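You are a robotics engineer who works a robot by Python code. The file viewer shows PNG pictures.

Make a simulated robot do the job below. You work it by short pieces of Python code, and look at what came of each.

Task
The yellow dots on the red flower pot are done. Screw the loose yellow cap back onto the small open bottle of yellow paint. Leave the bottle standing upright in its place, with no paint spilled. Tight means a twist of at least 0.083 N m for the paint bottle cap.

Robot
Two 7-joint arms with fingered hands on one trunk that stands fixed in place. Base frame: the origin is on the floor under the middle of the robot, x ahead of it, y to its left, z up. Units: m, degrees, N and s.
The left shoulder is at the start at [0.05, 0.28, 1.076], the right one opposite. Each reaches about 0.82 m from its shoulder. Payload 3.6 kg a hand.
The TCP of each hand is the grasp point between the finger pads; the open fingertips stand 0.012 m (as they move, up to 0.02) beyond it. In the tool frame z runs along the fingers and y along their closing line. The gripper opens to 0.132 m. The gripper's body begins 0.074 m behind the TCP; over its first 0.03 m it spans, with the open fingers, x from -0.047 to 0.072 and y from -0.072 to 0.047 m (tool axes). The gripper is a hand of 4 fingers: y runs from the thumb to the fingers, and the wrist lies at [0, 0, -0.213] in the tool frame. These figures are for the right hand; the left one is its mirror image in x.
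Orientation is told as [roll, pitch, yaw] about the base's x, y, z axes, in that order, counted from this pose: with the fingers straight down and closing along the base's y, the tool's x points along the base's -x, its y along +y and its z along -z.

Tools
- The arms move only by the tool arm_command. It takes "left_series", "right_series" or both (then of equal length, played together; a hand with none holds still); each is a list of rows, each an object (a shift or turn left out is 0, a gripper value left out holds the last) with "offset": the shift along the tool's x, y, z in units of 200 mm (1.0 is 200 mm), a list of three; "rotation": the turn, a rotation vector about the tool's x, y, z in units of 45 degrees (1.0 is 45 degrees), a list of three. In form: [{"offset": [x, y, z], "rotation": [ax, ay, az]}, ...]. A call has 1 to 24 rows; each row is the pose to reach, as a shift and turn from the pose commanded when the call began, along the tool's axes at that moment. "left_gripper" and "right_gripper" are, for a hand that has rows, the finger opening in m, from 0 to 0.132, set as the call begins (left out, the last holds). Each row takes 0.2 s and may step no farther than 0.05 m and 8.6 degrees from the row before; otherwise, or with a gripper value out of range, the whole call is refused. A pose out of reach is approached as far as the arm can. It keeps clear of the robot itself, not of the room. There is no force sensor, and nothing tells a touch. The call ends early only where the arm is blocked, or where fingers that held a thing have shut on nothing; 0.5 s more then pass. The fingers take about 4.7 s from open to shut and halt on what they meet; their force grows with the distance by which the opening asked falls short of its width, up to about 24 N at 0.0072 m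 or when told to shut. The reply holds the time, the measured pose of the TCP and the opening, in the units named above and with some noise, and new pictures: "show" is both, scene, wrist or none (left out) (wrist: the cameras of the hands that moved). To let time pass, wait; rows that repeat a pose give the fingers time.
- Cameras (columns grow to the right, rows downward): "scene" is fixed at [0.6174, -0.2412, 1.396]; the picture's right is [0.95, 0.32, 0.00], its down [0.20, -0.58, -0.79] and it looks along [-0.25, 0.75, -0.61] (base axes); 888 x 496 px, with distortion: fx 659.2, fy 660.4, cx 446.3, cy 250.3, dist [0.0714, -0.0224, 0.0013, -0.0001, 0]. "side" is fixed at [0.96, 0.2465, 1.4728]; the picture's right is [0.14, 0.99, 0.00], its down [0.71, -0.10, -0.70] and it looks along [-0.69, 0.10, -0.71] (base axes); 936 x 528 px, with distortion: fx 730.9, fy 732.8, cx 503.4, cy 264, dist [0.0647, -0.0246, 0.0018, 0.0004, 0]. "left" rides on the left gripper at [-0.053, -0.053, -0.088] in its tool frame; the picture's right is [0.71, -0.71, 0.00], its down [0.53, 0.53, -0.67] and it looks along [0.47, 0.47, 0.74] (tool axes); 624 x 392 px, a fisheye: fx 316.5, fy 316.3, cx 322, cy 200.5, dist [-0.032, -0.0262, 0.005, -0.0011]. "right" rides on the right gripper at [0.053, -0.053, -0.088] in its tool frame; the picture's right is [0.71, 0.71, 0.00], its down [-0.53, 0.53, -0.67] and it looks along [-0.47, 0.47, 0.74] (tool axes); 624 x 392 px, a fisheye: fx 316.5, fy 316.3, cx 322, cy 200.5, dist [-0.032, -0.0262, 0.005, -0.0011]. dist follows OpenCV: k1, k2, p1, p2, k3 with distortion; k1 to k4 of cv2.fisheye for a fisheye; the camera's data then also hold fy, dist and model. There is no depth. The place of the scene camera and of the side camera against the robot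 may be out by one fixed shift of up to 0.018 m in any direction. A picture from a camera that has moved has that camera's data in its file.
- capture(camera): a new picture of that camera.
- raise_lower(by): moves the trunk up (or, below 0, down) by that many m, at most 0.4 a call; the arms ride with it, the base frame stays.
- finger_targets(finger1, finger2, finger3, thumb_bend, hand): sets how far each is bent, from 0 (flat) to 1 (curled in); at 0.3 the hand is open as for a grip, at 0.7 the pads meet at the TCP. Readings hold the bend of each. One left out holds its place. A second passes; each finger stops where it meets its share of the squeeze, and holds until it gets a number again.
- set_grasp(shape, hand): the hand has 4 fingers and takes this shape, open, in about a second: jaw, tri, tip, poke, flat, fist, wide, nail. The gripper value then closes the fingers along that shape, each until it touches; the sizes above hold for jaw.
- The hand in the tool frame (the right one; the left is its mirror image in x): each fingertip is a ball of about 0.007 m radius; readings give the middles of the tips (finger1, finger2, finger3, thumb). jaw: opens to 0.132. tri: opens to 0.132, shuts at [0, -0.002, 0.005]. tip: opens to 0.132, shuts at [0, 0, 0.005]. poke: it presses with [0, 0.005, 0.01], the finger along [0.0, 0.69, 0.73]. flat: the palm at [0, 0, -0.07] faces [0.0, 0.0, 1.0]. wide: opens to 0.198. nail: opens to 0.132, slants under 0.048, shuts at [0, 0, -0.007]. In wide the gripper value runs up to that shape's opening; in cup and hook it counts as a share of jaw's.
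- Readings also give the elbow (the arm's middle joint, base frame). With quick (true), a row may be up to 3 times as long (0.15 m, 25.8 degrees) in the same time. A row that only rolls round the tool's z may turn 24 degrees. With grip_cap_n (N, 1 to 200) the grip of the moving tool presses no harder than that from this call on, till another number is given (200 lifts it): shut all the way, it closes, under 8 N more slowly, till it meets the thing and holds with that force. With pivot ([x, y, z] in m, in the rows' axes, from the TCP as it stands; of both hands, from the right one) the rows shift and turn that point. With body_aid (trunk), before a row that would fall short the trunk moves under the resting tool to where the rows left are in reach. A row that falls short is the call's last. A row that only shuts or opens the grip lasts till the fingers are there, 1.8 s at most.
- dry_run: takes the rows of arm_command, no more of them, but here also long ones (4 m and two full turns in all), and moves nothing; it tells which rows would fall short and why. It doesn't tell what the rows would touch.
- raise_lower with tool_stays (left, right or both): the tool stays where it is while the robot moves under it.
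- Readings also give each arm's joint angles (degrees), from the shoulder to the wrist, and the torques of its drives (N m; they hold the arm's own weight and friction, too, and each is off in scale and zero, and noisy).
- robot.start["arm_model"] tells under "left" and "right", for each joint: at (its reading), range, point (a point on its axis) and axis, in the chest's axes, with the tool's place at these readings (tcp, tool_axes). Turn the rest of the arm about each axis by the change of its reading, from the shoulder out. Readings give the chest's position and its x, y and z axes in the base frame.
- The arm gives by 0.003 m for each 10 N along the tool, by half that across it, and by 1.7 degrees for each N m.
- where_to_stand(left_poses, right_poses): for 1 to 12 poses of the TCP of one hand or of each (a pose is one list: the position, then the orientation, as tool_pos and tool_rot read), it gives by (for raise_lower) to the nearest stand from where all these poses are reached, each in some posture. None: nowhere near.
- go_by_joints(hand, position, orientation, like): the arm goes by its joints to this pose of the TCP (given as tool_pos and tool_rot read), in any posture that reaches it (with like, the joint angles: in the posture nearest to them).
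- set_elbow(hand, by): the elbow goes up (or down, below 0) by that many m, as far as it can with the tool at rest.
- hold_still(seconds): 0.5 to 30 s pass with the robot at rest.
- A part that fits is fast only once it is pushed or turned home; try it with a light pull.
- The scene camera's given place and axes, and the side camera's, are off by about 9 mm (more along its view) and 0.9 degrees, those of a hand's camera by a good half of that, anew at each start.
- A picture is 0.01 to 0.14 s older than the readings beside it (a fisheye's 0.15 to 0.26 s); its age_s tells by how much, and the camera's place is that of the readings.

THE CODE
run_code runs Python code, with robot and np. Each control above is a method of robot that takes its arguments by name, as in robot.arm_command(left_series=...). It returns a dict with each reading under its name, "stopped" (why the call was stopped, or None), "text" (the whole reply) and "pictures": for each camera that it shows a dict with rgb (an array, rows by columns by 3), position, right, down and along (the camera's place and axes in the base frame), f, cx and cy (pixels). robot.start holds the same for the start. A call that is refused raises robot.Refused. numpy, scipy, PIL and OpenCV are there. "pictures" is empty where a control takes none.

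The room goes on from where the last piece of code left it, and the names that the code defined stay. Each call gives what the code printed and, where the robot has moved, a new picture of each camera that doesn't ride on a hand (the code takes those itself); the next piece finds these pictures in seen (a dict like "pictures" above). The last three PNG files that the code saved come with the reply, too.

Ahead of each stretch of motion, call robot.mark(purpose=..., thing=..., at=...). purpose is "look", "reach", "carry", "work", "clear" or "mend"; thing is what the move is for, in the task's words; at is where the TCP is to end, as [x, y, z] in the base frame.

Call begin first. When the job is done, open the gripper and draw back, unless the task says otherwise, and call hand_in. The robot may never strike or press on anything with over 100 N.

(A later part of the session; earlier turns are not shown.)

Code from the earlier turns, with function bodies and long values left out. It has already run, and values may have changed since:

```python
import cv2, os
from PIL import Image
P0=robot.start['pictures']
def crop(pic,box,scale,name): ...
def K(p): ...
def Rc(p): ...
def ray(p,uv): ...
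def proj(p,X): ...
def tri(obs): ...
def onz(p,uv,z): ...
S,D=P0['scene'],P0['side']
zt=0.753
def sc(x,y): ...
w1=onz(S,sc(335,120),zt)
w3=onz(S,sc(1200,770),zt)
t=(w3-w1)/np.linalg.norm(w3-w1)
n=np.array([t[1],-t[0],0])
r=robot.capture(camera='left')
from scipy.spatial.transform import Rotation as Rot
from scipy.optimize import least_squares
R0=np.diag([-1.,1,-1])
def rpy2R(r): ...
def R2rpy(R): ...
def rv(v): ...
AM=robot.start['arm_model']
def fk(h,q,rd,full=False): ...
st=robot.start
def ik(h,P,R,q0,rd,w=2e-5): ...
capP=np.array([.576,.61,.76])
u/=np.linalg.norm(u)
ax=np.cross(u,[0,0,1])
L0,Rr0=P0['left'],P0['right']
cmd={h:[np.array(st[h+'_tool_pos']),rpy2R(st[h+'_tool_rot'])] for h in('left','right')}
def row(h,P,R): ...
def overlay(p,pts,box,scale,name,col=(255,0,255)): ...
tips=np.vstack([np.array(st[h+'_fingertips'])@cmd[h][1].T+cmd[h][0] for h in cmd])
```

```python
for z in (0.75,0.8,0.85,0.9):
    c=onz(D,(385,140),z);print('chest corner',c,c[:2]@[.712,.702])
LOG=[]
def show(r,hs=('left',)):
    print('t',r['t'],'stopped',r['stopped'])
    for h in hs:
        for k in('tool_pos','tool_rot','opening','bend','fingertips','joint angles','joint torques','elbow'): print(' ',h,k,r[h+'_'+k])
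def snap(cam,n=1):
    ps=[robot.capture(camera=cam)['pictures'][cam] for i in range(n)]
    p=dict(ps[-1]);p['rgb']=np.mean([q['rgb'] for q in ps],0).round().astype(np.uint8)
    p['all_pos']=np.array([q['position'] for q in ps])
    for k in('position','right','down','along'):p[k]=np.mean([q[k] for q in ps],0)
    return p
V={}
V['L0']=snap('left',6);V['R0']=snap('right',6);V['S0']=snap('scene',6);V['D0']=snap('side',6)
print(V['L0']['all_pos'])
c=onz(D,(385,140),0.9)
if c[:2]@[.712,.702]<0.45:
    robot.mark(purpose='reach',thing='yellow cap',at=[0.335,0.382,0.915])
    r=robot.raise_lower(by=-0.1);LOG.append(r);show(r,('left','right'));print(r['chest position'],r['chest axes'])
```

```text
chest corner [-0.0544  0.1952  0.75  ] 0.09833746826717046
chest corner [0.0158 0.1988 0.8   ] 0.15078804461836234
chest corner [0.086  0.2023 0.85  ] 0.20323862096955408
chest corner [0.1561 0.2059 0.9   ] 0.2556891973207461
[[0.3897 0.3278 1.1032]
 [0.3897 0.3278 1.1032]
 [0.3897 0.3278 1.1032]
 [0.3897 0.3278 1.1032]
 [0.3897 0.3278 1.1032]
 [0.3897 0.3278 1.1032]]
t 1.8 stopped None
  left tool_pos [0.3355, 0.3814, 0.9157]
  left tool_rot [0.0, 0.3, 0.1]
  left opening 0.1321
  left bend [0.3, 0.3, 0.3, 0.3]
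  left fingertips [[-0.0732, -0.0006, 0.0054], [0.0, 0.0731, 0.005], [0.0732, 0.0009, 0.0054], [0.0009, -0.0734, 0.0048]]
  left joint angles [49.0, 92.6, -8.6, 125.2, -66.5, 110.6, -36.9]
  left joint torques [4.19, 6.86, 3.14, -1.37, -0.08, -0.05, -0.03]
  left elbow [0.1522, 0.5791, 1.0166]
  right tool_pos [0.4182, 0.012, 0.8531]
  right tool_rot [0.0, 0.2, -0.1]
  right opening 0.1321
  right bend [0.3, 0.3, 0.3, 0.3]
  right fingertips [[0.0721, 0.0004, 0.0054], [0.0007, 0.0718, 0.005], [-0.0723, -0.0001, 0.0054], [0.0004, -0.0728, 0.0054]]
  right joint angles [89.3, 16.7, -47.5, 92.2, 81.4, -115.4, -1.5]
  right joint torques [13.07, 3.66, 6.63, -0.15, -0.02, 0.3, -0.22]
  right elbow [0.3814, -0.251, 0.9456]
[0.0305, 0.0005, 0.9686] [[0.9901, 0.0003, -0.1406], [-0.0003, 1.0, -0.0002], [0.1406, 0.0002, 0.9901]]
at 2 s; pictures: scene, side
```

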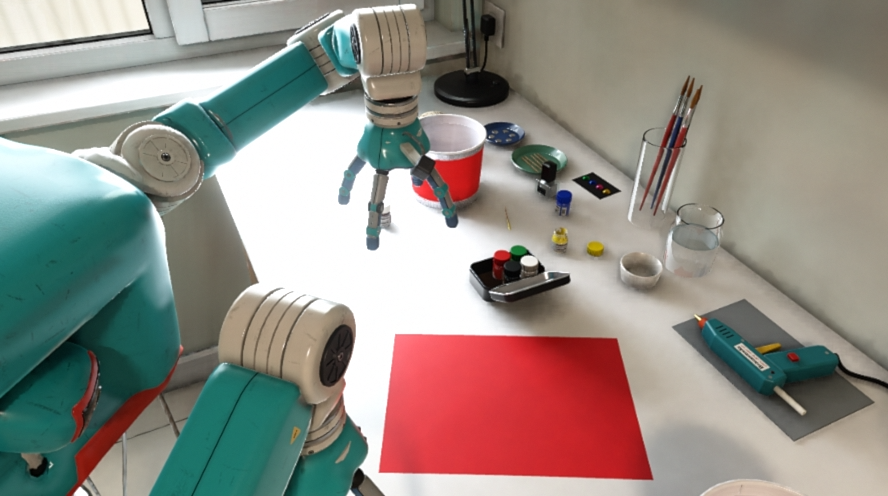

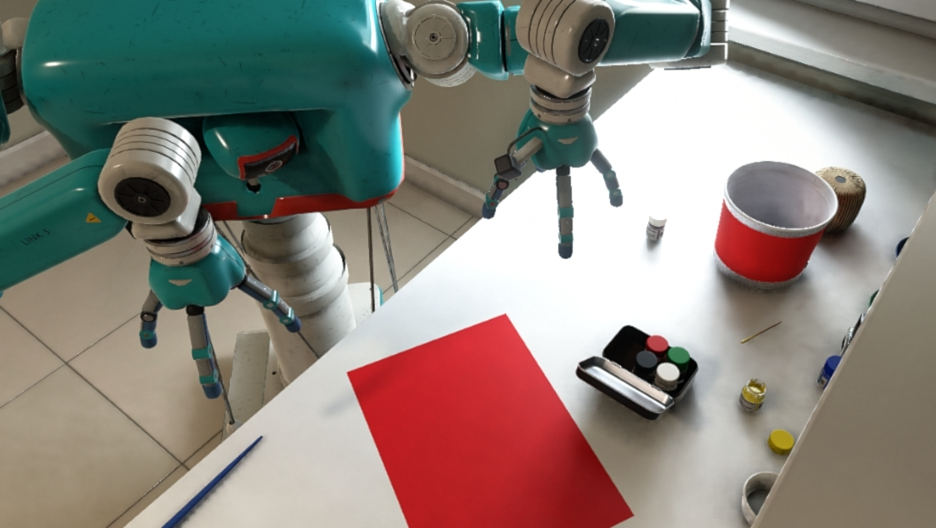

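```python
RD={'0':st,'1':r}
V['L1']=snap('left',6);V['R1']=snap('right',6);V['S1']=snap('scene',6);V['D1']=snap('side',6)
z0=[{'offset':[0,0,0],'rotation':[0,0,0]}]
print(robot.dry_run(left_series=z0,right_series=z0)['text'])
cmd={'left':[np.array([0.335,0.382,0.917]),R0.copy()],'right':[np.array([.418,.012,.855]),R0.copy()]}
def Y(a): return rv([0,0,a])@R0
def path(h,P,R,n,ease=False):
    p,r_=cmd[h];w=Rot.from_matrix(r_.T@R).as_rotvec();out=[]
    for i in range(1,n+1):
        s=i/n
        if ease: s=0.5*s+0.5*(3*s*s-2*s**3)
        out.append((p+(np.array(P)-p)*s,r_@Rot.from_rotvec(w*s).as_matrix()))
    return out
def play(dry=False,left=None,right=None,**kw):
    a={}
    for h,ps in(('left',left),('right',right)):
        if ps: a[h+'_series']=[row(h,*x) for x in ps]
    if dry: return robot.dry_run(**a)['text']
    r=robot.arm_command(**a,**kw);LOG.append(r)
    for h,ps in(('left',left),('right',right)):
        if ps: cmd[h]=[np.array(ps[-1][0]),ps[-1][1]]
    r['cmd']={h:(cmd[h][0].copy(),cmd[h][1].copy()) for h in cmd}
    return r
def record(tag,r,cams='LSD',n=6):
    RD[tag]=r
    for c in cams: V[c+tag]=snap({'L':'left','R':'right','S':'scene','D':'side'}[c],n)
ps=path('left',[0.46,0.50,0.885],Y(110),15)
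t_=play(True,left=ps);print(t_)
if t_.startswith('every'):
    robot.mark(purpose='reach',thing='yellow cap',at=[0.46,0.50,0.885])
    r=play(left=ps,left_gripper=0.046);show(r);record('2',r)
    crop(V['L2'],(0,0,624,392),2,'a.png');crop(V['L1'],(0,0,624,392),2,'b.png')
```

```text
every row is in reach
left fingertips at the last pose, as now bent (base frame): [[0.407, 0.381, 0.912], [0.334, 0.454, 0.912], [0.261, 0.381, 0.912], [0.334, 0.308, 0.912]]
right fingertips at the last pose, as now bent (base frame): [[0.346, 0.012, 0.849], [0.418, 0.084, 0.849], [0.49, 0.012, 0.849], [0.418, -0.061, 0.849]]
every row is in reach
left fingertips at the last pose, as now bent (base frame): [[0.434, 0.568, 0.88], [0.391, 0.474, 0.88], [0.484, 0.431, 0.88], [0.528, 0.524, 0.88]]
t 5.9 stopped None
  left tool_pos [0.4591, 0.4985, 0.8842]
  left tool_rot [0.0, -0.1, 110.1]
  left opening 0.0445
  left bend [0.56, 0.56, 0.56, 0.56]
  left fingertips [[-0.0294, -0.0008, 0.005], [0.0004, 0.0287, 0.0048], [0.0283, -0.0001, 0.0051], [-0.0001, -0.03, 0.0057]]
  left joint angles [64.1, 88.9, -36.6, 90.5, -83.4, 105.8, 40.0]
  left joint torques [6.57, 7.11, 4.27, -0.19, -0.01, 0.02, -0.04]
  left elbow [0.1921, 0.5656, 1.0206]
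at 6 s; pictures: scene, side, a.png, b.png
```

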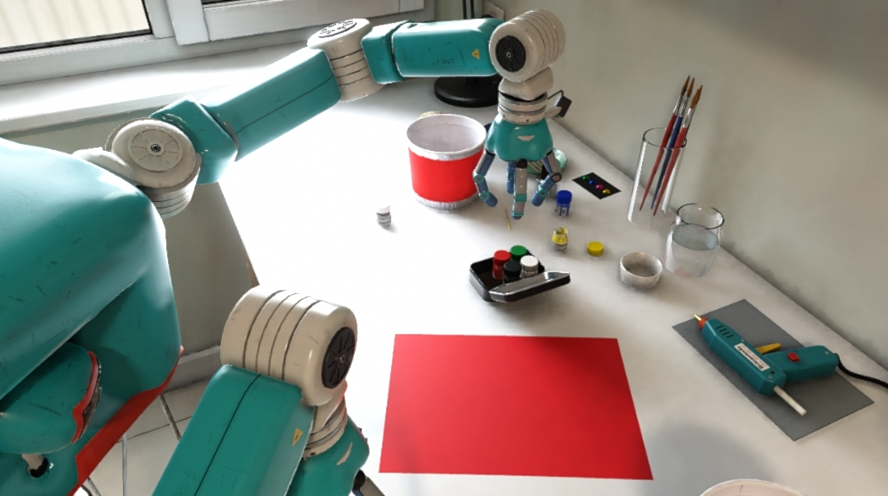

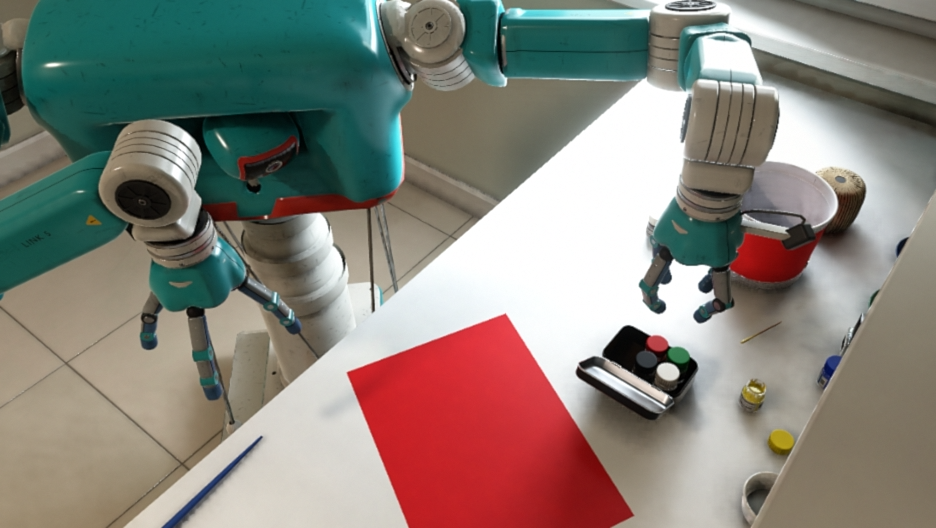

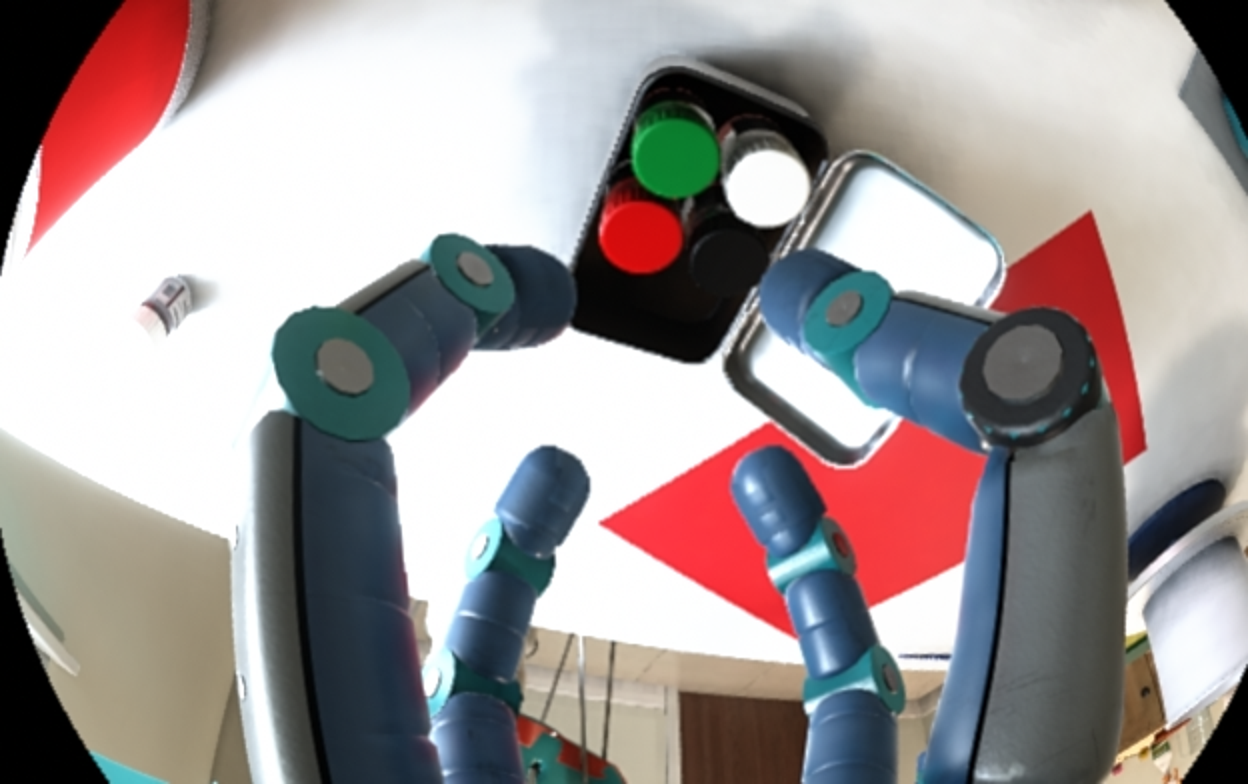

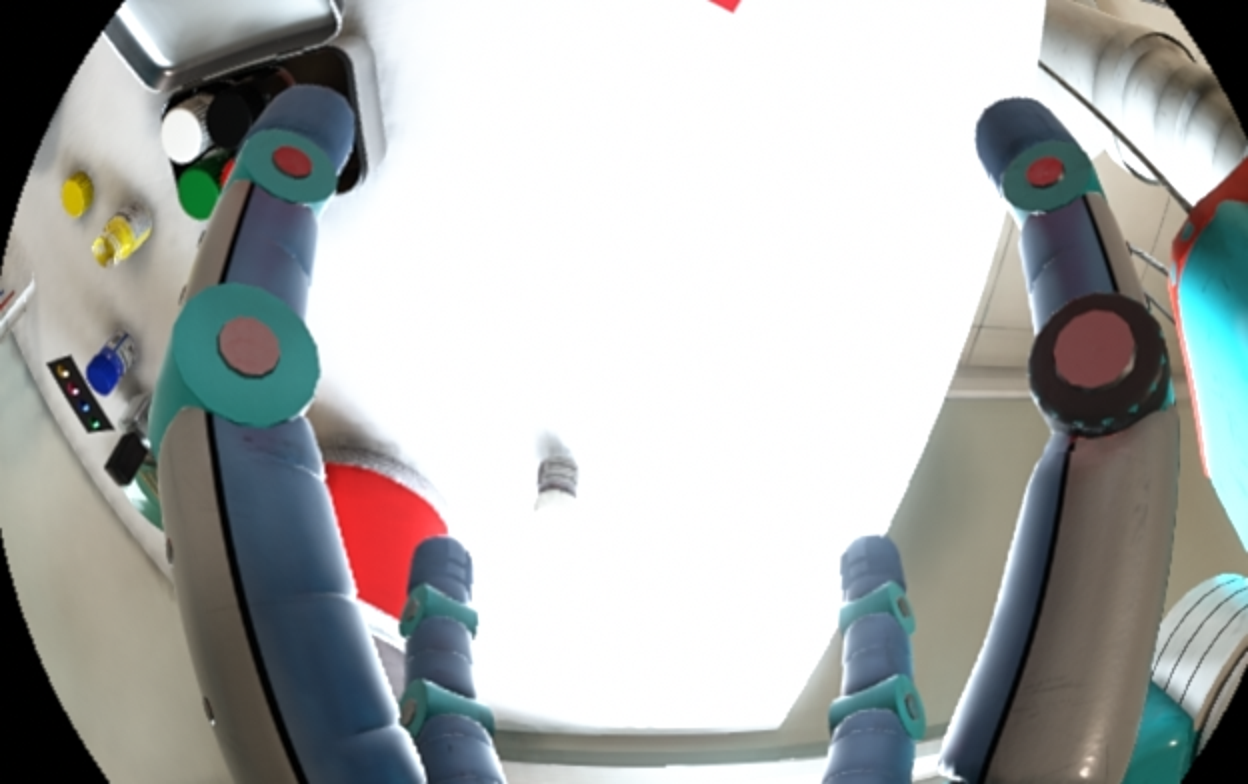

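```python
robot.mark(purpose='reach',thing='yellow cap',at=[0.565,0.59,0.835])
ps=path('left',[0.515,0.548,0.858],Y(165),7)
r=play(left=ps,left_gripper=0.040);show(r);record('3',r)
ps=path('left',[0.565,0.59,0.835],Y(220),7)
t_=play(True,left=ps);print(t_)
if t_.startswith('every'):
    r=play(left=ps);show(r);record('4',r)
    crop(V['L4'],(0,0,624,392),2,'b.png')
crop(V['L3'],(0,0,624,392),2,'a.png')
```

```text
t 7.8 stopped None
  left tool_pos [0.5138, 0.5477, 0.8574]
  left tool_rot [-0.3, -0.1, 165.0]
  left opening 0.0402
  left bend [0.58, 0.58, 0.58, 0.58]
  left fingertips [[-0.0256, -0.0003, 0.0054], [0.0001, 0.0261, 0.0045], [0.026, 0.0007, 0.006], [0.0005, -0.027, 0.005]]
  left joint angles [69.2, 79.7, -41.6, 69.6, -93.2, 104.9, 80.7]
  left joint torques [7.13, 7.53, 3.82, 1.24, 0.01, -0.07, -0.01]
  left elbow [0.2327, 0.5456, 0.9962]
every row is in reach
left fingertips at the last pose, as now bent (base frame): [[0.544, 0.573, 0.83], [0.581, 0.569, 0.83], [0.584, 0.606, 0.83], [0.547, 0.61, 0.83]]
t 9.6 stopped None
  left tool_pos [0.5642, 0.5872, 0.8334]
  left tool_rot [0.0, 0.0, -139.7]
  left opening 0.0402
  left bend [0.58, 0.58, 0.58, 0.58]
  left fingertips [[-0.0256, -0.0003, 0.0054], [0.0001, 0.0261, 0.0045], [0.026, 0.0007, 0.006], [0.0005, -0.027, 0.005]]
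  left joint angles [79.3, 66.8, -46.4, 38.1, -103.8, 102.0, 117.3]
  left joint torques [8.97, 6.26, 2.49, 2.39, 0.04, 0.0, 0.01]
  left elbow [0.2945, 0.498, 0.997]
at 10 s; pictures: scene, side, b.png, a.png
```

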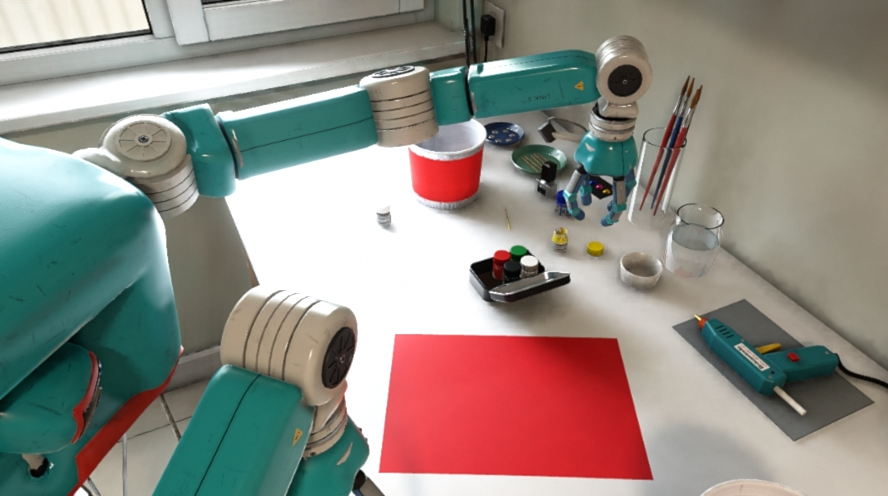

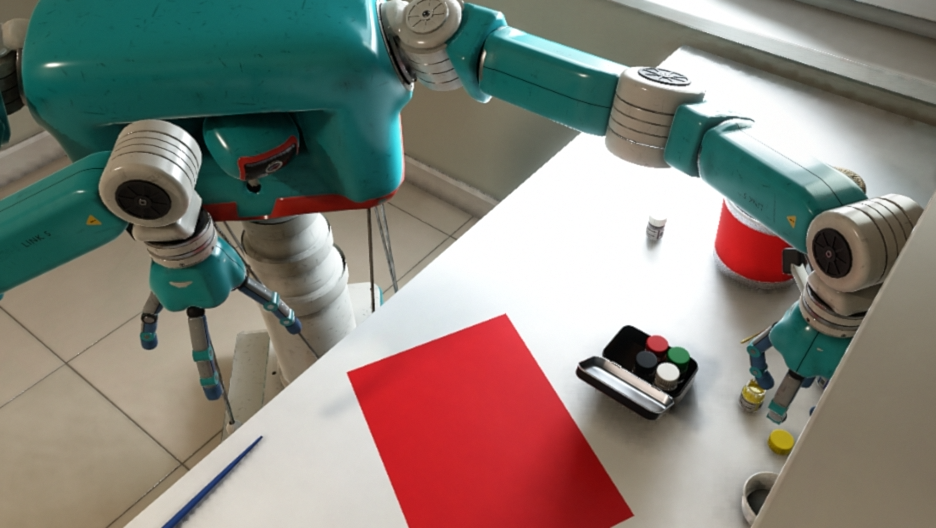

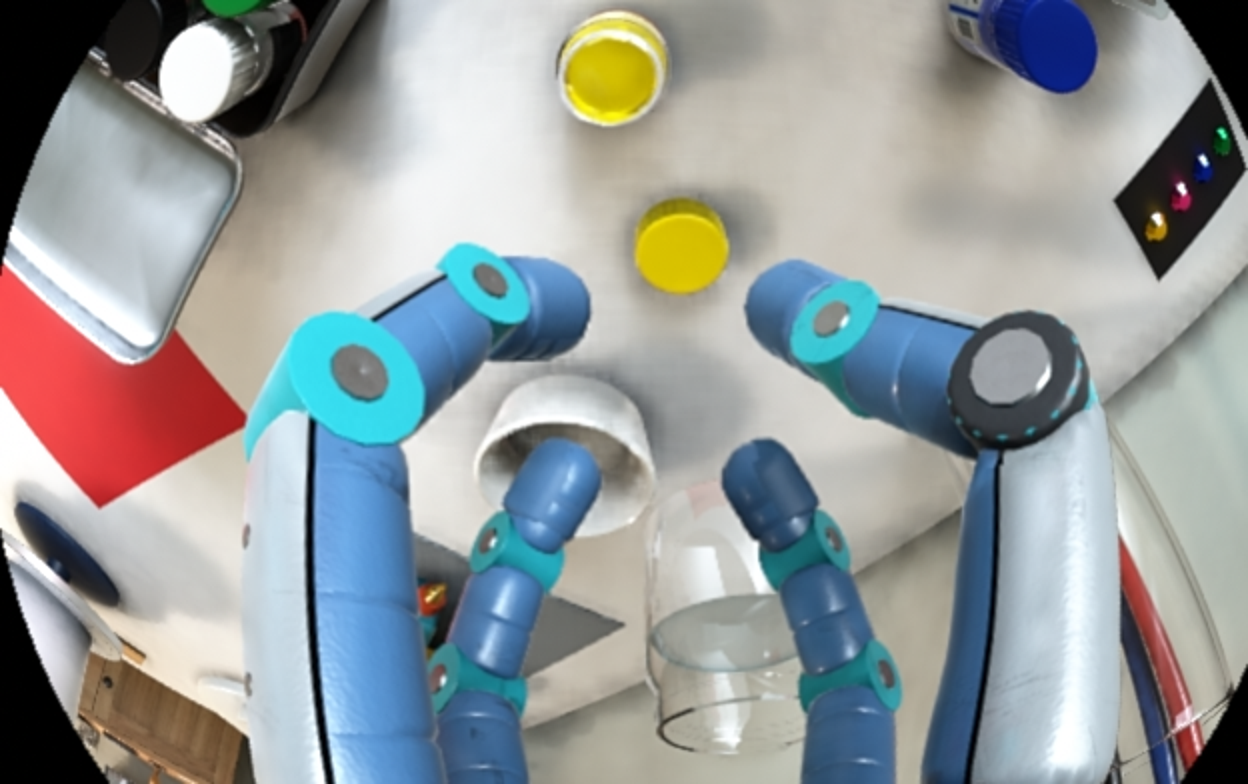

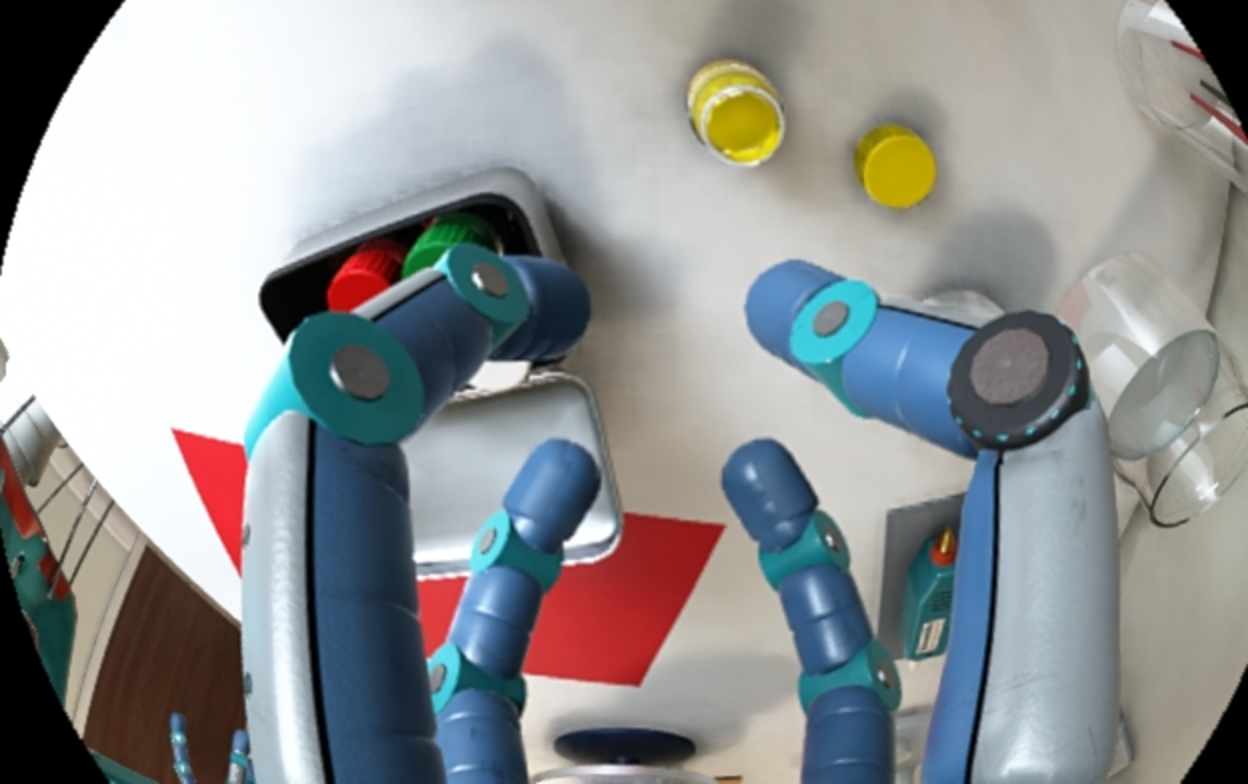

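```python
def h2(x,y): return (x/2-.5,y/2-.5)
def s3(x,y): return (400+x/3-.5,50+y/3-.5)
OBS={'L0':{'cap':h2(165,127),'mouth':h2(200,166),'white':h2(292,67),'K1':h2(134,278),'K2':h2(107,287),'K3':h2(142,354)},
'L1':{'PA':h2(735,13),'cap':h2(73,197),'mouth':h2(103,252),'white':h2(182,135),'green':h2(197,193),'blue':h2(100,375),'K1':h2(69,355),'K2':h2(46,363),'K3':h2(88,433),'K4':h2(113,428)},
'L2':{'PA':h2(599,523),'PB':h2(1091,210),'PC':h2(1146,448),'white':h2(768,186),'green':h2(676,158),'red':h2(641,235),'G1':h2(1179,94)},
'L3':{'PA':h2(172,428),'PB':h2(725,525),'PC':h2(640,686),'cap':h2(898,172),'mouth':h2(744,125),'G1':h2(887,509)},
'L4':{'PC':h2(101,508),'cap':h2(682,252),'mouth':h2(610,77),'white':h2(198,72),'blue':h2(1058,45),'K1':h2(1114,201),'K2':h2(1160,281),'K4':h2(1211,79),'G2':h2(626,624)},
'R0':{'PD':h2(803,254),'PC':h2(579,552),'PB':h2(789,605),'G1':h2(760,644)},
'S1':{'PA':(395,334),'PB':(616.5,338),'PC':(652.5,478.5),'PD':(379,470.5),'cap':(595,245.4),'mouth':(560.3,230.5),'white':s3(388,633),'green':s3(355,600),'red':s3(306,615),'blue':s3(493,433),'K1':s3(601,448),'K2':s3(664,423),'K3':s3(579,365),'K4':s3(516,389),'G1':s3(816,830),'G2':s3(1034,746)},
'D1':{'PD':(346.5,372),'PA':(505.5,313.5),'PB':(633.5,515.5),'cap':(781.6,438.8),'mouth':(756.1,386.4),'white':(667.5,371),'green':(677.5,354),'red':(656.5,342.5)}}
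def montage(items,name,hw=12,s=7,cols=8):
    tiles=[]
    for v,k,uv in items:
        M=np.array([[s,0,hw*s-s*uv[0]],[0,s,hw*s-s*uv[1]]],float)
        t=cv2.warpAffine(V[v]['rgb'],M,(2*hw*s,2*hw*s),flags=cv2.INTER_CUBIC)
        cv2.circle(t,(hw*s,hw*s),2,(0,255,255),-1);cv2.putText(t,v+k,(2,14),0,.5,(255,0,255),1);tiles.append(t)
    while len(tiles)%cols: tiles.append(tiles[0]*0)
    Image.fromarray(np.vstack([np.hstack(tiles[i:i+cols]) for i in range(0,len(tiles),cols)])).save(name)
montage([(v,k,uv) for v in OBS for k,uv in OBS[v].items() if k[0] in 'PKG'],'a.png',hw=8,s=9)
montage([(v,k,uv) for v in OBS for k,uv in OBS[v].items() if k[0] not in 'PKG'],'b.png',hw=30,s=3,cols=7)
for t in '01234':
    r=RD[t];R=rpy2R(r['left_tool_rot']);p=V['L'+t]
    P,RT=fk('left',r['left_joint angles'],r)
    print(t,R.T@(p['position']-r['left_tool_pos']),R.T@p['along'],'|',r['left_tool_pos'],r['left_tool_rot'],P,R2rpy(RT),r['chest position'])
```

```text
0 [-0.0542 -0.0544 -0.088 ] [0.4686 0.4746 0.745 ] | [0.335, 0.382, 1.0154] [0.0, 0.2, 0.2] [0.3341 0.3823 1.0178] [0.0868 0.0125 0.0301] [0.0145, 0.0008, 1.0706]
1 [-0.053  -0.053  -0.0887] [0.4702 0.4727 0.7454] | [0.3355, 0.3814, 0.9157] [0.0, 0.3, 0.1] [0.3345 0.3819 0.9163] [-0.0562  0.2522  0.0588] [0.0305, 0.0005, 0.9686]
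2 [-0.0524 -0.0542 -0.089 ] [0.474  0.4708 0.7442] | [0.4591, 0.4985, 0.8842] [0.0, -0.1, 110.1] [0.4593 0.4989 0.8872] [ -0.0252  -0.0124 110.116 ] [0.0311, 0.0, 0.9696]
3 [-0.0524 -0.0535 -0.0867] [0.4757 0.4728 0.7417] | [0.5138, 0.5477, 0.8574] [-0.3, -0.1, 165.0] [0.5138 0.5474 0.8593] [ -0.2841   0.015  164.9619] [0.0309, 0.0001, 0.9696]
4 [-0.0522 -0.055  -0.0877] [0.4718 0.4716 0.7449] | [0.5642, 0.5872, 0.8334] [0.0, 0.0, -139.7] [0.5642 0.589  0.8364] [   0.0412   -0.0053 -139.7702] [0.0311, 0.0002, 0.9696]
at 10 s; pictures: a.png, b.png
```

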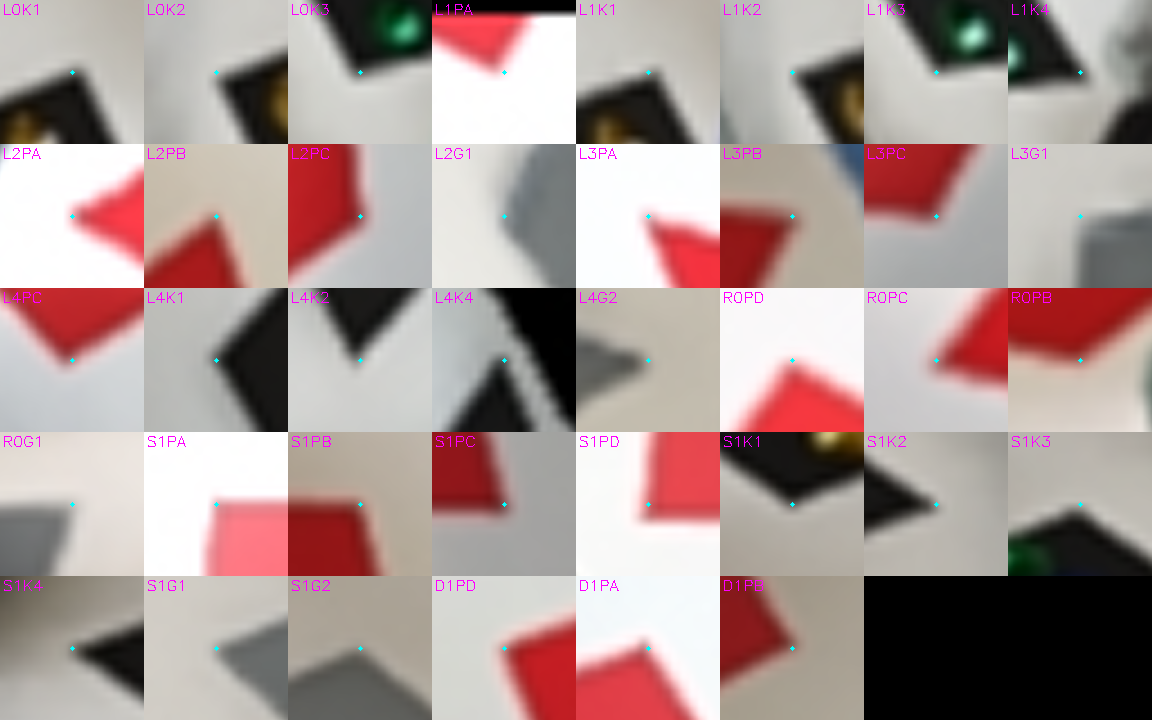

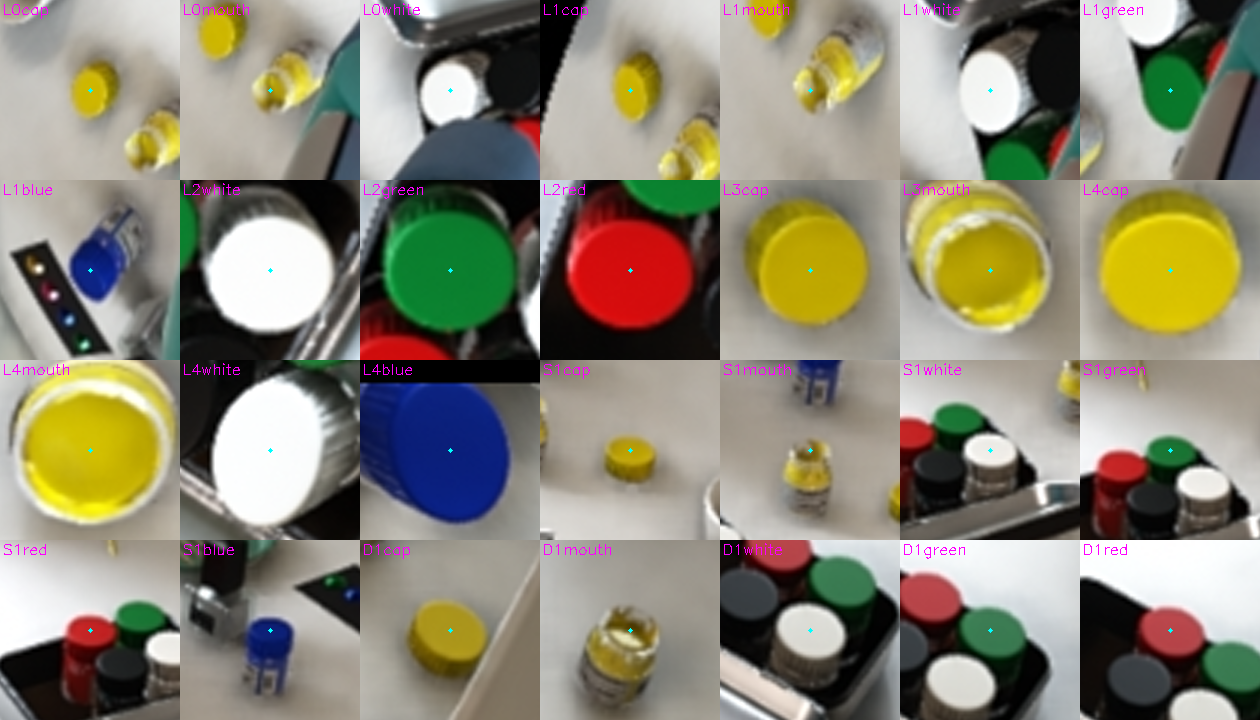

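```python
HUB=[('S0','right',(323.5,238.5)),('D0','right',(89.5,94)),('S2','left',(508,55)),('S4','left',(625,78)),('D1','left',(594,43)),('D1','right',(138.5,200)),('D4','left',(829.5,254))]
montage([(v,h,uv) for v,h,uv in HUB],'a.png',hw=12,s=7,cols=7)
adj={('L0','K1'):(.5,-.4),('L0','K2'):(0,.6),('L0','K3'):(-.7,.5),('L1','PA'):(-.5,.2),('L1','K1'):(.6,-.3),('L1','K4'):(1,.8),('L2','PA'):(-.5,0),('L2','PC'):(.6,.5),('L3','PB'):(.6,-.2),('L3','PC'):(0,.5),('L4','PC'):(-.5,.5),('L4','K2'):(-.5,0),('R0','PC'):(-.6,.8),('S1','PC'):(.5,1),('S1','PD'):(-.4,1.7),('S1','K3'):(0,.7),('D1','PA'):(0,-.5),('D1','PD'):(-.3,0),
('L0','cap'):(.3,0),('L1','cap'):(.6,0),('L2','green'):(0,.5),('L2','red'):(.2,1),('L2','white'):(0,1),('L3','cap'):(.4,0),('L3','mouth'):(-.2,.3),('L4','cap'):(0,.6),('L4','mouth'):(0,0),('S1','cap'):(0,.5),('S1','blue'):(0,.5),('S1','red'):(0,.4),('D1','white'):(0,.4),('D1','red'):(0,.3)}
for (v,k),d in adj.items(): OBS[v][k]=tuple(np.add(OBS[v][k],d))
sq=2**-.5;al=np.radians(41.96)
MT={'L':np.array([-.05303,-.05303,-.088]),'R':np.array([.05303,-.05303,-.088])}
MR={'L':np.array([[sq,-sq,0],[sq*np.cos(al),sq*np.cos(al),-np.sin(al)],[sq*np.sin(al),sq*np.sin(al),np.cos(al)]]),'R':np.array([[sq,sq,0],[-sq*np.cos(al),sq*np.cos(al),-np.sin(al)],[-sq*np.sin(al),sq*np.sin(al),np.cos(al)]])}
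def toolpose(v):
    p=V[v];R=Rot.from_matrix(Rc(p).T@MR[v[0]]).as_matrix();return p['position']-R@MT[v[0]],R
for t in '01234': P,R=toolpose('L'+t);print(t,P,R2rpy(R))
def corr(p,e):
    q=dict(p);R=Rot.from_matrix(Rc(p)).as_matrix();q['position']=p['position']+R.T@e[:3];R2=Rot.from_rotvec(e[3:6]).as_matrix()@R
    q['right'],q['down'],q['along']=R2
    q['f']=p['f']*(1+e[6]);q['fy']=p['fy']*(1+e[6]);return q
def hubpos(v,h,d):
    r=RD[v[1:]];P,R,pp=fk(h,r[h+'_joint angles'],r,True)
    a=np.cross(pp[5]-pp[4],R[:,2]);a/=np.linalg.norm(a)
    if a@(V[v]['position']-pp[5])<0:a=-a
    P,R=toolpose(h[0].upper()+v[1:]);return P-0.213*R[:,2]+a*d
def bundle(fs=0.003,hubw=1):
    names=sorted({k for v in OBS for k in OBS[v]})
    X0=np.array([tri([(V[v],OBS[v][k]) for v in OBS if k in OBS[v]])[0] for k in names])
    def un(x): return {c:x[7*i:7*i+7] for i,c in enumerate('LRSD')},x[28],x[29],dict(zip(names,x[30:].reshape(-1,3)))
    def f(x,pr=False):
        E,zt,d,X=un(x);res=[]
        for v in OBS:
            ks=list(OBS[v]);e=proj(corr(V[v],E[v[0]]),[X[k] for k in ks])-np.array([OBS[v][k] for k in ks]);res+=list(e.ravel()/.5)
            if pr:print(v,{k:a.round(1).tolist() for k,a in zip(ks,e)})
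        for (v,h,uv),(a,b) in zip(HUB,HB):
            e=proj(corr(V[v],E[v[0]]),a+(b-a)*d)[0]-uv;res+=list(e/.8*hubw)
            if pr:print(v,h,e.round(1))
        for c in E: res+=list(E[c]/np.r_[[.005 if c in'LR' else .015]*3,[.01 if c in 'LR' else .016]*3,fs])
        for k in names:
            if k[0] in'PKG':res.append((X[k][2]-zt)/(.0003 if k[0]=='P' else .002))
        return np.array(res)
    HB=[(hubpos(v,h,0),hubpos(v,h,1)) for v,h,uv in HUB]
    s=least_squares(f,np.r_[np.zeros(28),.753,.04,X0.ravel()],x_scale=.001,loss='soft_l1',f_scale=2);f(s.x,True)
    sd=np.sqrt(np.diag(np.linalg.inv(s.jac.T@s.jac)));E,zt,d,X=un(s.x);Es,zs,ds,Xs=un(sd)
    for c in E:print(c,E[c],Es[c])
    print('table',zt,zs,'d',d)
    for k in names:print(k,X[k],Xs[k])
    return E,zt,X
E,zt,X=bundle()
```

```text
0 [0.3367 0.3809 1.0152] [-0.0254  0.0532 -0.0695]
1 [0.3358 0.3814 0.9162] [-0.069   0.1601  0.0039]
2 [0.4606 0.4983 0.8851] [ -0.083   -0.0806 110.2065]
3 [0.5149 0.5479 0.8563] [ -0.298    0.1232 165.0061]
4 [0.5634 0.5893 0.833 ] [  -0.1391   -0.0173 -139.783 ]
L0 {'cap': [-0.2, 0.9], 'mouth': [1.2, 1.4], 'white': [0.3, 1.3], 'K1': [1.1, 0.1], 'K2': [0.4, 0.6], 'K3': [0.3, 0.3]}
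L1 {'PA': [0.7, -1.0], 'cap': [-0.7, -0.4], 'mouth': [1.5, -0.5], 'white': [0.3, -1.0], 'green': [1.0, 0.1], 'blue': [-0.0, 0.9], 'K1': [0.2, -0.2], 'K2': [-0.1, -0.2], 'K3': [-0.4, -0.4], 'K4': [0.3, -0.4]}
L2 {'PA': [-0.3, -2.1], 'PB': [-0.1, -2.1], 'PC': [0.7, -1.7], 'white': [-0.0, -2.6], 'green': [0.5, -0.0], 'red': [0.1, -0.2], 'G1': [-0.2, -2.0]}
L3 {'PA': [-3.8, 0.4], 'PB': [-1.5, 0.7], 'PC': [-1.7, 0.1], 'cap': [-0.2, -0.3], 'mouth': [-0.4, 1.1], 'G1': [-1.0, 1.2]}
L4 {'PC': [-3.2, 0.0], 'cap': [0.0, 0.1], 'mouth': [1.3, 0.7], 'white': [-4.1, -0.1], 'blue': [-0.1, 0.1], 'K1': [0.2, 0.5], 'K2': [-0.1, 0.2], 'K4': [0.3, 0.2], 'G2': [-0.0, -0.0]}
R0 {'PD': [-0.0, -0.0], 'PC': [0.2, -0.2], 'PB': [-0.4, 0.2], 'G1': [0.2, 0.1]}
S1 {'PA': [0.3, -1.0], 'PB': [0.1, -0.0], 'PC': [0.6, -0.1], 'PD': [-0.1, -0.2], 'cap': [-0.1, -0.1], 'mouth': [-0.2, 0.3], 'white': [0.3, -0.1], 'green': [0.0, -0.5], 'red': [-0.2, -0.3], 'blue': [0.2, 0.6], 'K1': [-0.5, 0.1], 'K2': [-0.2, 0.2], 'K3': [-0.1, -0.2], 'K4': [-0.6, 0.3], 'G1': [0.5, 0.2], 'G2': [0.0, -0.0]}
D1 {'PD': [-0.1, 0.2], 'PA': [0.5, 0.6], 'PB': [-0.0, 0.1], 'cap': [-0.6, 0.3], 'mouth': [-0.1, -1.0], 'white': [0.3, 0.3], 'green': [0.2, -0.2], 'red': [-0.4, -0.1]}
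S0 right [-1.   0.6]
D0 right [-1.8  0.6]
S2 left [ 1.8 -1. ]
S4 left [-0.7  3.4]
D1 left [ 1.5 -0.7]
D1 right [ 1.6 -0.8]
D4 left [-0.7  0.1]
L [-0.0058 -0.0066  0.01    0.003  -0.0058 -0.0001  0.0042] [0.0003 0.0008 0.001  0.0019 0.0014 0.0012 0.0017]
R [ 0.0013 -0.0034  0.0022  0.0003 -0.0064 -0.0056  0.0003] [0.0025 0.0025 0.0027 0.0052 0.0054 0.0044 0.0029]
S [-0.0026  0.0081 -0.0015  0.0067  0.001   0.0079  0.0068] [0.0014 0.0009 0.0039 0.0015 0.0016 0.0019 0.0045]
D [-0.009   0.0032  0.0161 -0.0004  0.0024  0.0054  0.0012] [0.0024 0.0019 0.002  0.0028 0.003  0.0012 0.0029]
table 0.7509497612253109 0.0012133459357588194 d 0.03686077420179785
G1 [0.6966 0.4639 0.7515] [0.0007 0.0008 0.0013]
G2 [0.7873 0.5567 0.7511] [0.0009 0.0007 0.0014]
K1 [0.5565 0.7409 0.7512] [0.0007 0.0015 0.0017]
K2 [0.5874 0.7803 0.7505] [0.0008 0.0017 0.0017]
K3 [0.5305 0.827  0.7506] [0.0009 0.0025 0.0019]
K4 [0.4988 0.7856 0.7519] [0.0006 0.0023 0.002 ]
PA [0.349  0.3273 0.7509] [0.0004 0.0005 0.0012]
PB [0.6297 0.4172 0.751 ] [0.0005 0.0005 0.0012]
PC [0.6945 0.2189 0.7509] [0.0009 0.0009 0.0013]
PD [0.4125 0.1279 0.751 ] [0.0008 0.0008 0.0012]
blue [0.5035 0.6803 0.7856] [0.0004 0.0012 0.0017]
cap [0.5713 0.5937 0.7611] [0.0003 0.0003 0.0012]
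green [0.4692 0.5071 0.7921] [0.0003 0.0003 0.0012]
mouth [0.5171 0.5818 0.7848] [0.0003 0.0003 0.0012]
red [0.4496 0.4879 0.7909] [0.0004 0.0004 0.0012]
white [0.4905 0.4893 0.7902] [0.0003 0.0004 0.0012]
at 10 s; pictures: a.png
```

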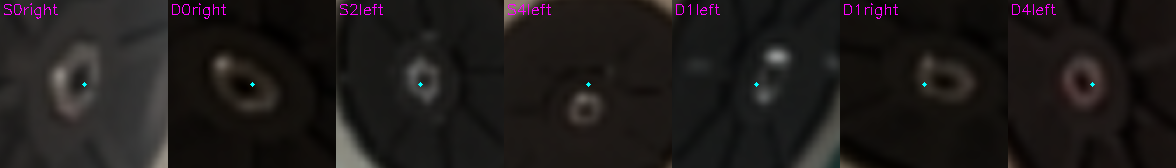

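```python
HUB=[('S0','right',(322.4,237.6)),('D0','right',(88.6,94.2)),('S2','left',(508.3,54.5)),('S4','left',(624.6,81.4)),('D1','left',(595.9,41.8)),('D1','right',(141.7,199.4)),('D4','left',(827.9,253.7))]
def bestpose(v):
    h={'L':'left','R':'right'}[v[0]];r=RD[v[1:]];P1,R1=toolpose(v);P3,R3=fk(h,r[h+'_joint angles'],r)
    return (P1+r[h+'_tool_pos']+P3+[.0005,0,-.0023])/3,Rot.from_matrix([R1,rpy2R(r[h+'_tool_rot']),R3]).mean().as_matrix()
def camat(v,P,R):
    q=dict(V[v]);q['position']=P+R@MT[v[0]];q['right'],q['down'],q['along']=MR[v[0]]@R.T;return q
DP={};BP={}
def tp(v,dp=None):
    if v not in BP:BP[v]=bestpose(v)
    P,R=BP[v];d=DP.get(v,np.zeros(6)) if dp is None else dp
    return P+d[:3],Rot.from_rotvec(d[3:]).as_matrix()@R
def cam(v,EE=None,dp=None):
    EE=EE or E
    return corr(camat(v,*tp(v,dp)) if v[0] in'LR' else V[v],EE[v[0]])
FING=[]
def bundle(fs=0.001,hubw=1,pr=True):
    names=sorted({k for v in OBS for k in OBS[v]});hv=[v for v in OBS if v[0] in'LR'];nh=6*len(hv)
    X0=np.array([tri([(V[v],OBS[v][k]) for v in OBS if k in OBS[v]])[0] for k in names])
    def un(x): return {c:x[7*i:7*i+7] for i,c in enumerate('LRSD')},x[28],x[29],dict(zip(hv,x[30:30+nh].reshape(-1,6))),dict(zip(names,x[30+nh:].reshape(-1,3)))
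    def f(x,pr=False):
        E,zt,d,dp,X=un(x);res=[]
        for v in OBS:
            ks=list(OBS[v]);e=proj(cam(v,E,dp.get(v)),[X[k] for k in ks])-np.array([OBS[v][k] for k in ks]);res+=list(e.ravel()/.5)
            if pr:print(v,{k:a.round(1).tolist() for k,a in zip(ks,e) if abs(a).max()>.7},dp.get(v))
        for (v,h,uv),(a,b) in zip(HUB,HB):
            e=proj(corr(V[v],E[v[0]]),a+(b-a)*d)[0]-uv;res+=list(e/.8*hubw)
            if pr:print(v,h,e.round(1))
        for c in E: res+=list(E[c]/np.r_[[.005 if c in'LR' else .015]*3,[.01 if c in 'LR' else .016]*3,fs])
        for v in dp: res+=list(dp[v]/np.r_[[.0005]*3,[.0012]*3])
        for k in names:
            if k[0] in'PKG':res.append((X[k][2]-zt)/(.0003 if k[0]=='P' else .001))
        return np.array(res)
    HB=[(hubpos(v,h,0),hubpos(v,h,1)) for v,h,uv in HUB]
    s=least_squares(f,np.r_[np.zeros(28),.753,.04,np.zeros(nh),X0.ravel()],x_scale=.001,loss='soft_l1',f_scale=2);f(s.x,pr)
    sd=np.sqrt(np.diag(np.linalg.inv(s.jac.T@s.jac)));E,zt,d,dp,X=un(s.x);Es,zs,ds,_,Xs=un(sd);DP.update(dp)
    for c in E:print(c,E[c],Es[c])
    print('table',zt,zs,'d',d,'cost',s.cost)
    for k in names:
        if k[0] not in 'PKG':print(k,X[k],Xs[k])
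    return E,zt,X
E,zt,X=bundle()
def circ(c,r,n=24,R=np.eye(3)):
    a=np.linspace(0,2*np.pi,n,endpoint=False);return np.array(c)+r*np.c_[np.cos(a),np.sin(a),0*a]@R.T
def scenepts(rc=.0118,rm=.0098,rb=.012):
    return np.vstack([circ(X['cap'],rc),circ([*X['cap'][:2],zt],rc),circ(X['mouth'],rm),circ([*X['mouth'][:2],zt],rb)])
P,R=tp('L4');tips=np.array(RD['4']['left_fingertips'])@R.T+P
overlay(cam('L4'),np.vstack([scenepts(),tips]),(220,0,440,290),4,'a.png')
overlay(cam('S4'),np.vstack([scenepts(),tips]),(540,150,680,300),7,'b.png')
overlay(cam('D4'),np.vstack([scenepts(),tips]),(720,320,860,470),7,'c.png')
```

```text
L0 {'mouth': [0.8, 0.4]} [-0.0006  0.0002 -0.0002 -0.0005  0.0011  0.001 ]
L1 {'cap': [-0.7, -0.1], 'mouth': [1.2, -0.2], 'blue': [-0.0, 1.2]} [-0.0001 -0.0004 -0.0002  0.     -0.0001  0.0016]
L2 {} [ 0.0004  0.0009 -0.0007  0.0005  0.0003  0.0016]
L3 {'PA': [-1.2, -0.2]} [-0.0003 -0.0007  0.0008 -0.0005  0.0002 -0.0019]
L4 {'white': [-0.8, -0.3]} [ 0.0001 -0.0001  0.0004 -0.0001  0.0003 -0.0039]
R0 {} [-0.     -0.     -0.      0.0001  0.0001  0.    ]
S1 {'PA': [-0.1, -0.8]} None
D1 {'mouth': [0.0, -1.3]} None
S0 right [-0.3  0.2]
D0 right [0.2 0.5]
S2 left [ 0.6 -0.2]
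S4 left [-1.3  0.2]
D1 left [0.4 0.1]
D1 right [-0.4 -0.5]
D4 left [-0.4 -0.2]
L [-0.0039 -0.0062  0.0103 -0.0028 -0.0031  0.0011  0.0003] [0.0005 0.0009 0.0008 0.002  0.0017 0.0018 0.0009]
R [-0.0004 -0.0043  0.0029  0.0002 -0.0062 -0.0041  0.    ] [0.0025 0.0025 0.0025 0.0052 0.0054 0.0045 0.001 ]
S [-0.0011  0.0089 -0.0001  0.007   0.0025  0.0083  0.0001] [0.0012 0.0009 0.0021 0.0015 0.0016 0.0019 0.001 ]
D [-0.0082  0.0024  0.0153  0.0023  0.0038  0.0057 -0.0001] [0.0022 0.0018 0.0009 0.0028 0.0028 0.0012 0.001 ]
table 0.749422936799199 0.0011644290398521615 d 0.0375609679044111 cost 51.458389652777726
blue [0.5045 0.6838 0.783 ] [0.0006 0.0013 0.0018]
cap [0.5726 0.5941 0.7601] [0.0005 0.0005 0.0012]
green [0.47   0.5079 0.7895] [0.0004 0.0004 0.0012]
mouth [0.5179 0.5821 0.7837] [0.0004 0.0004 0.0012]
red [0.4502 0.4887 0.7886] [0.0004 0.0005 0.0012]
white [0.4911 0.4893 0.7885] [0.0003 0.0004 0.0011]
at 10 s; pictures: a.png, b.png, c.png
```

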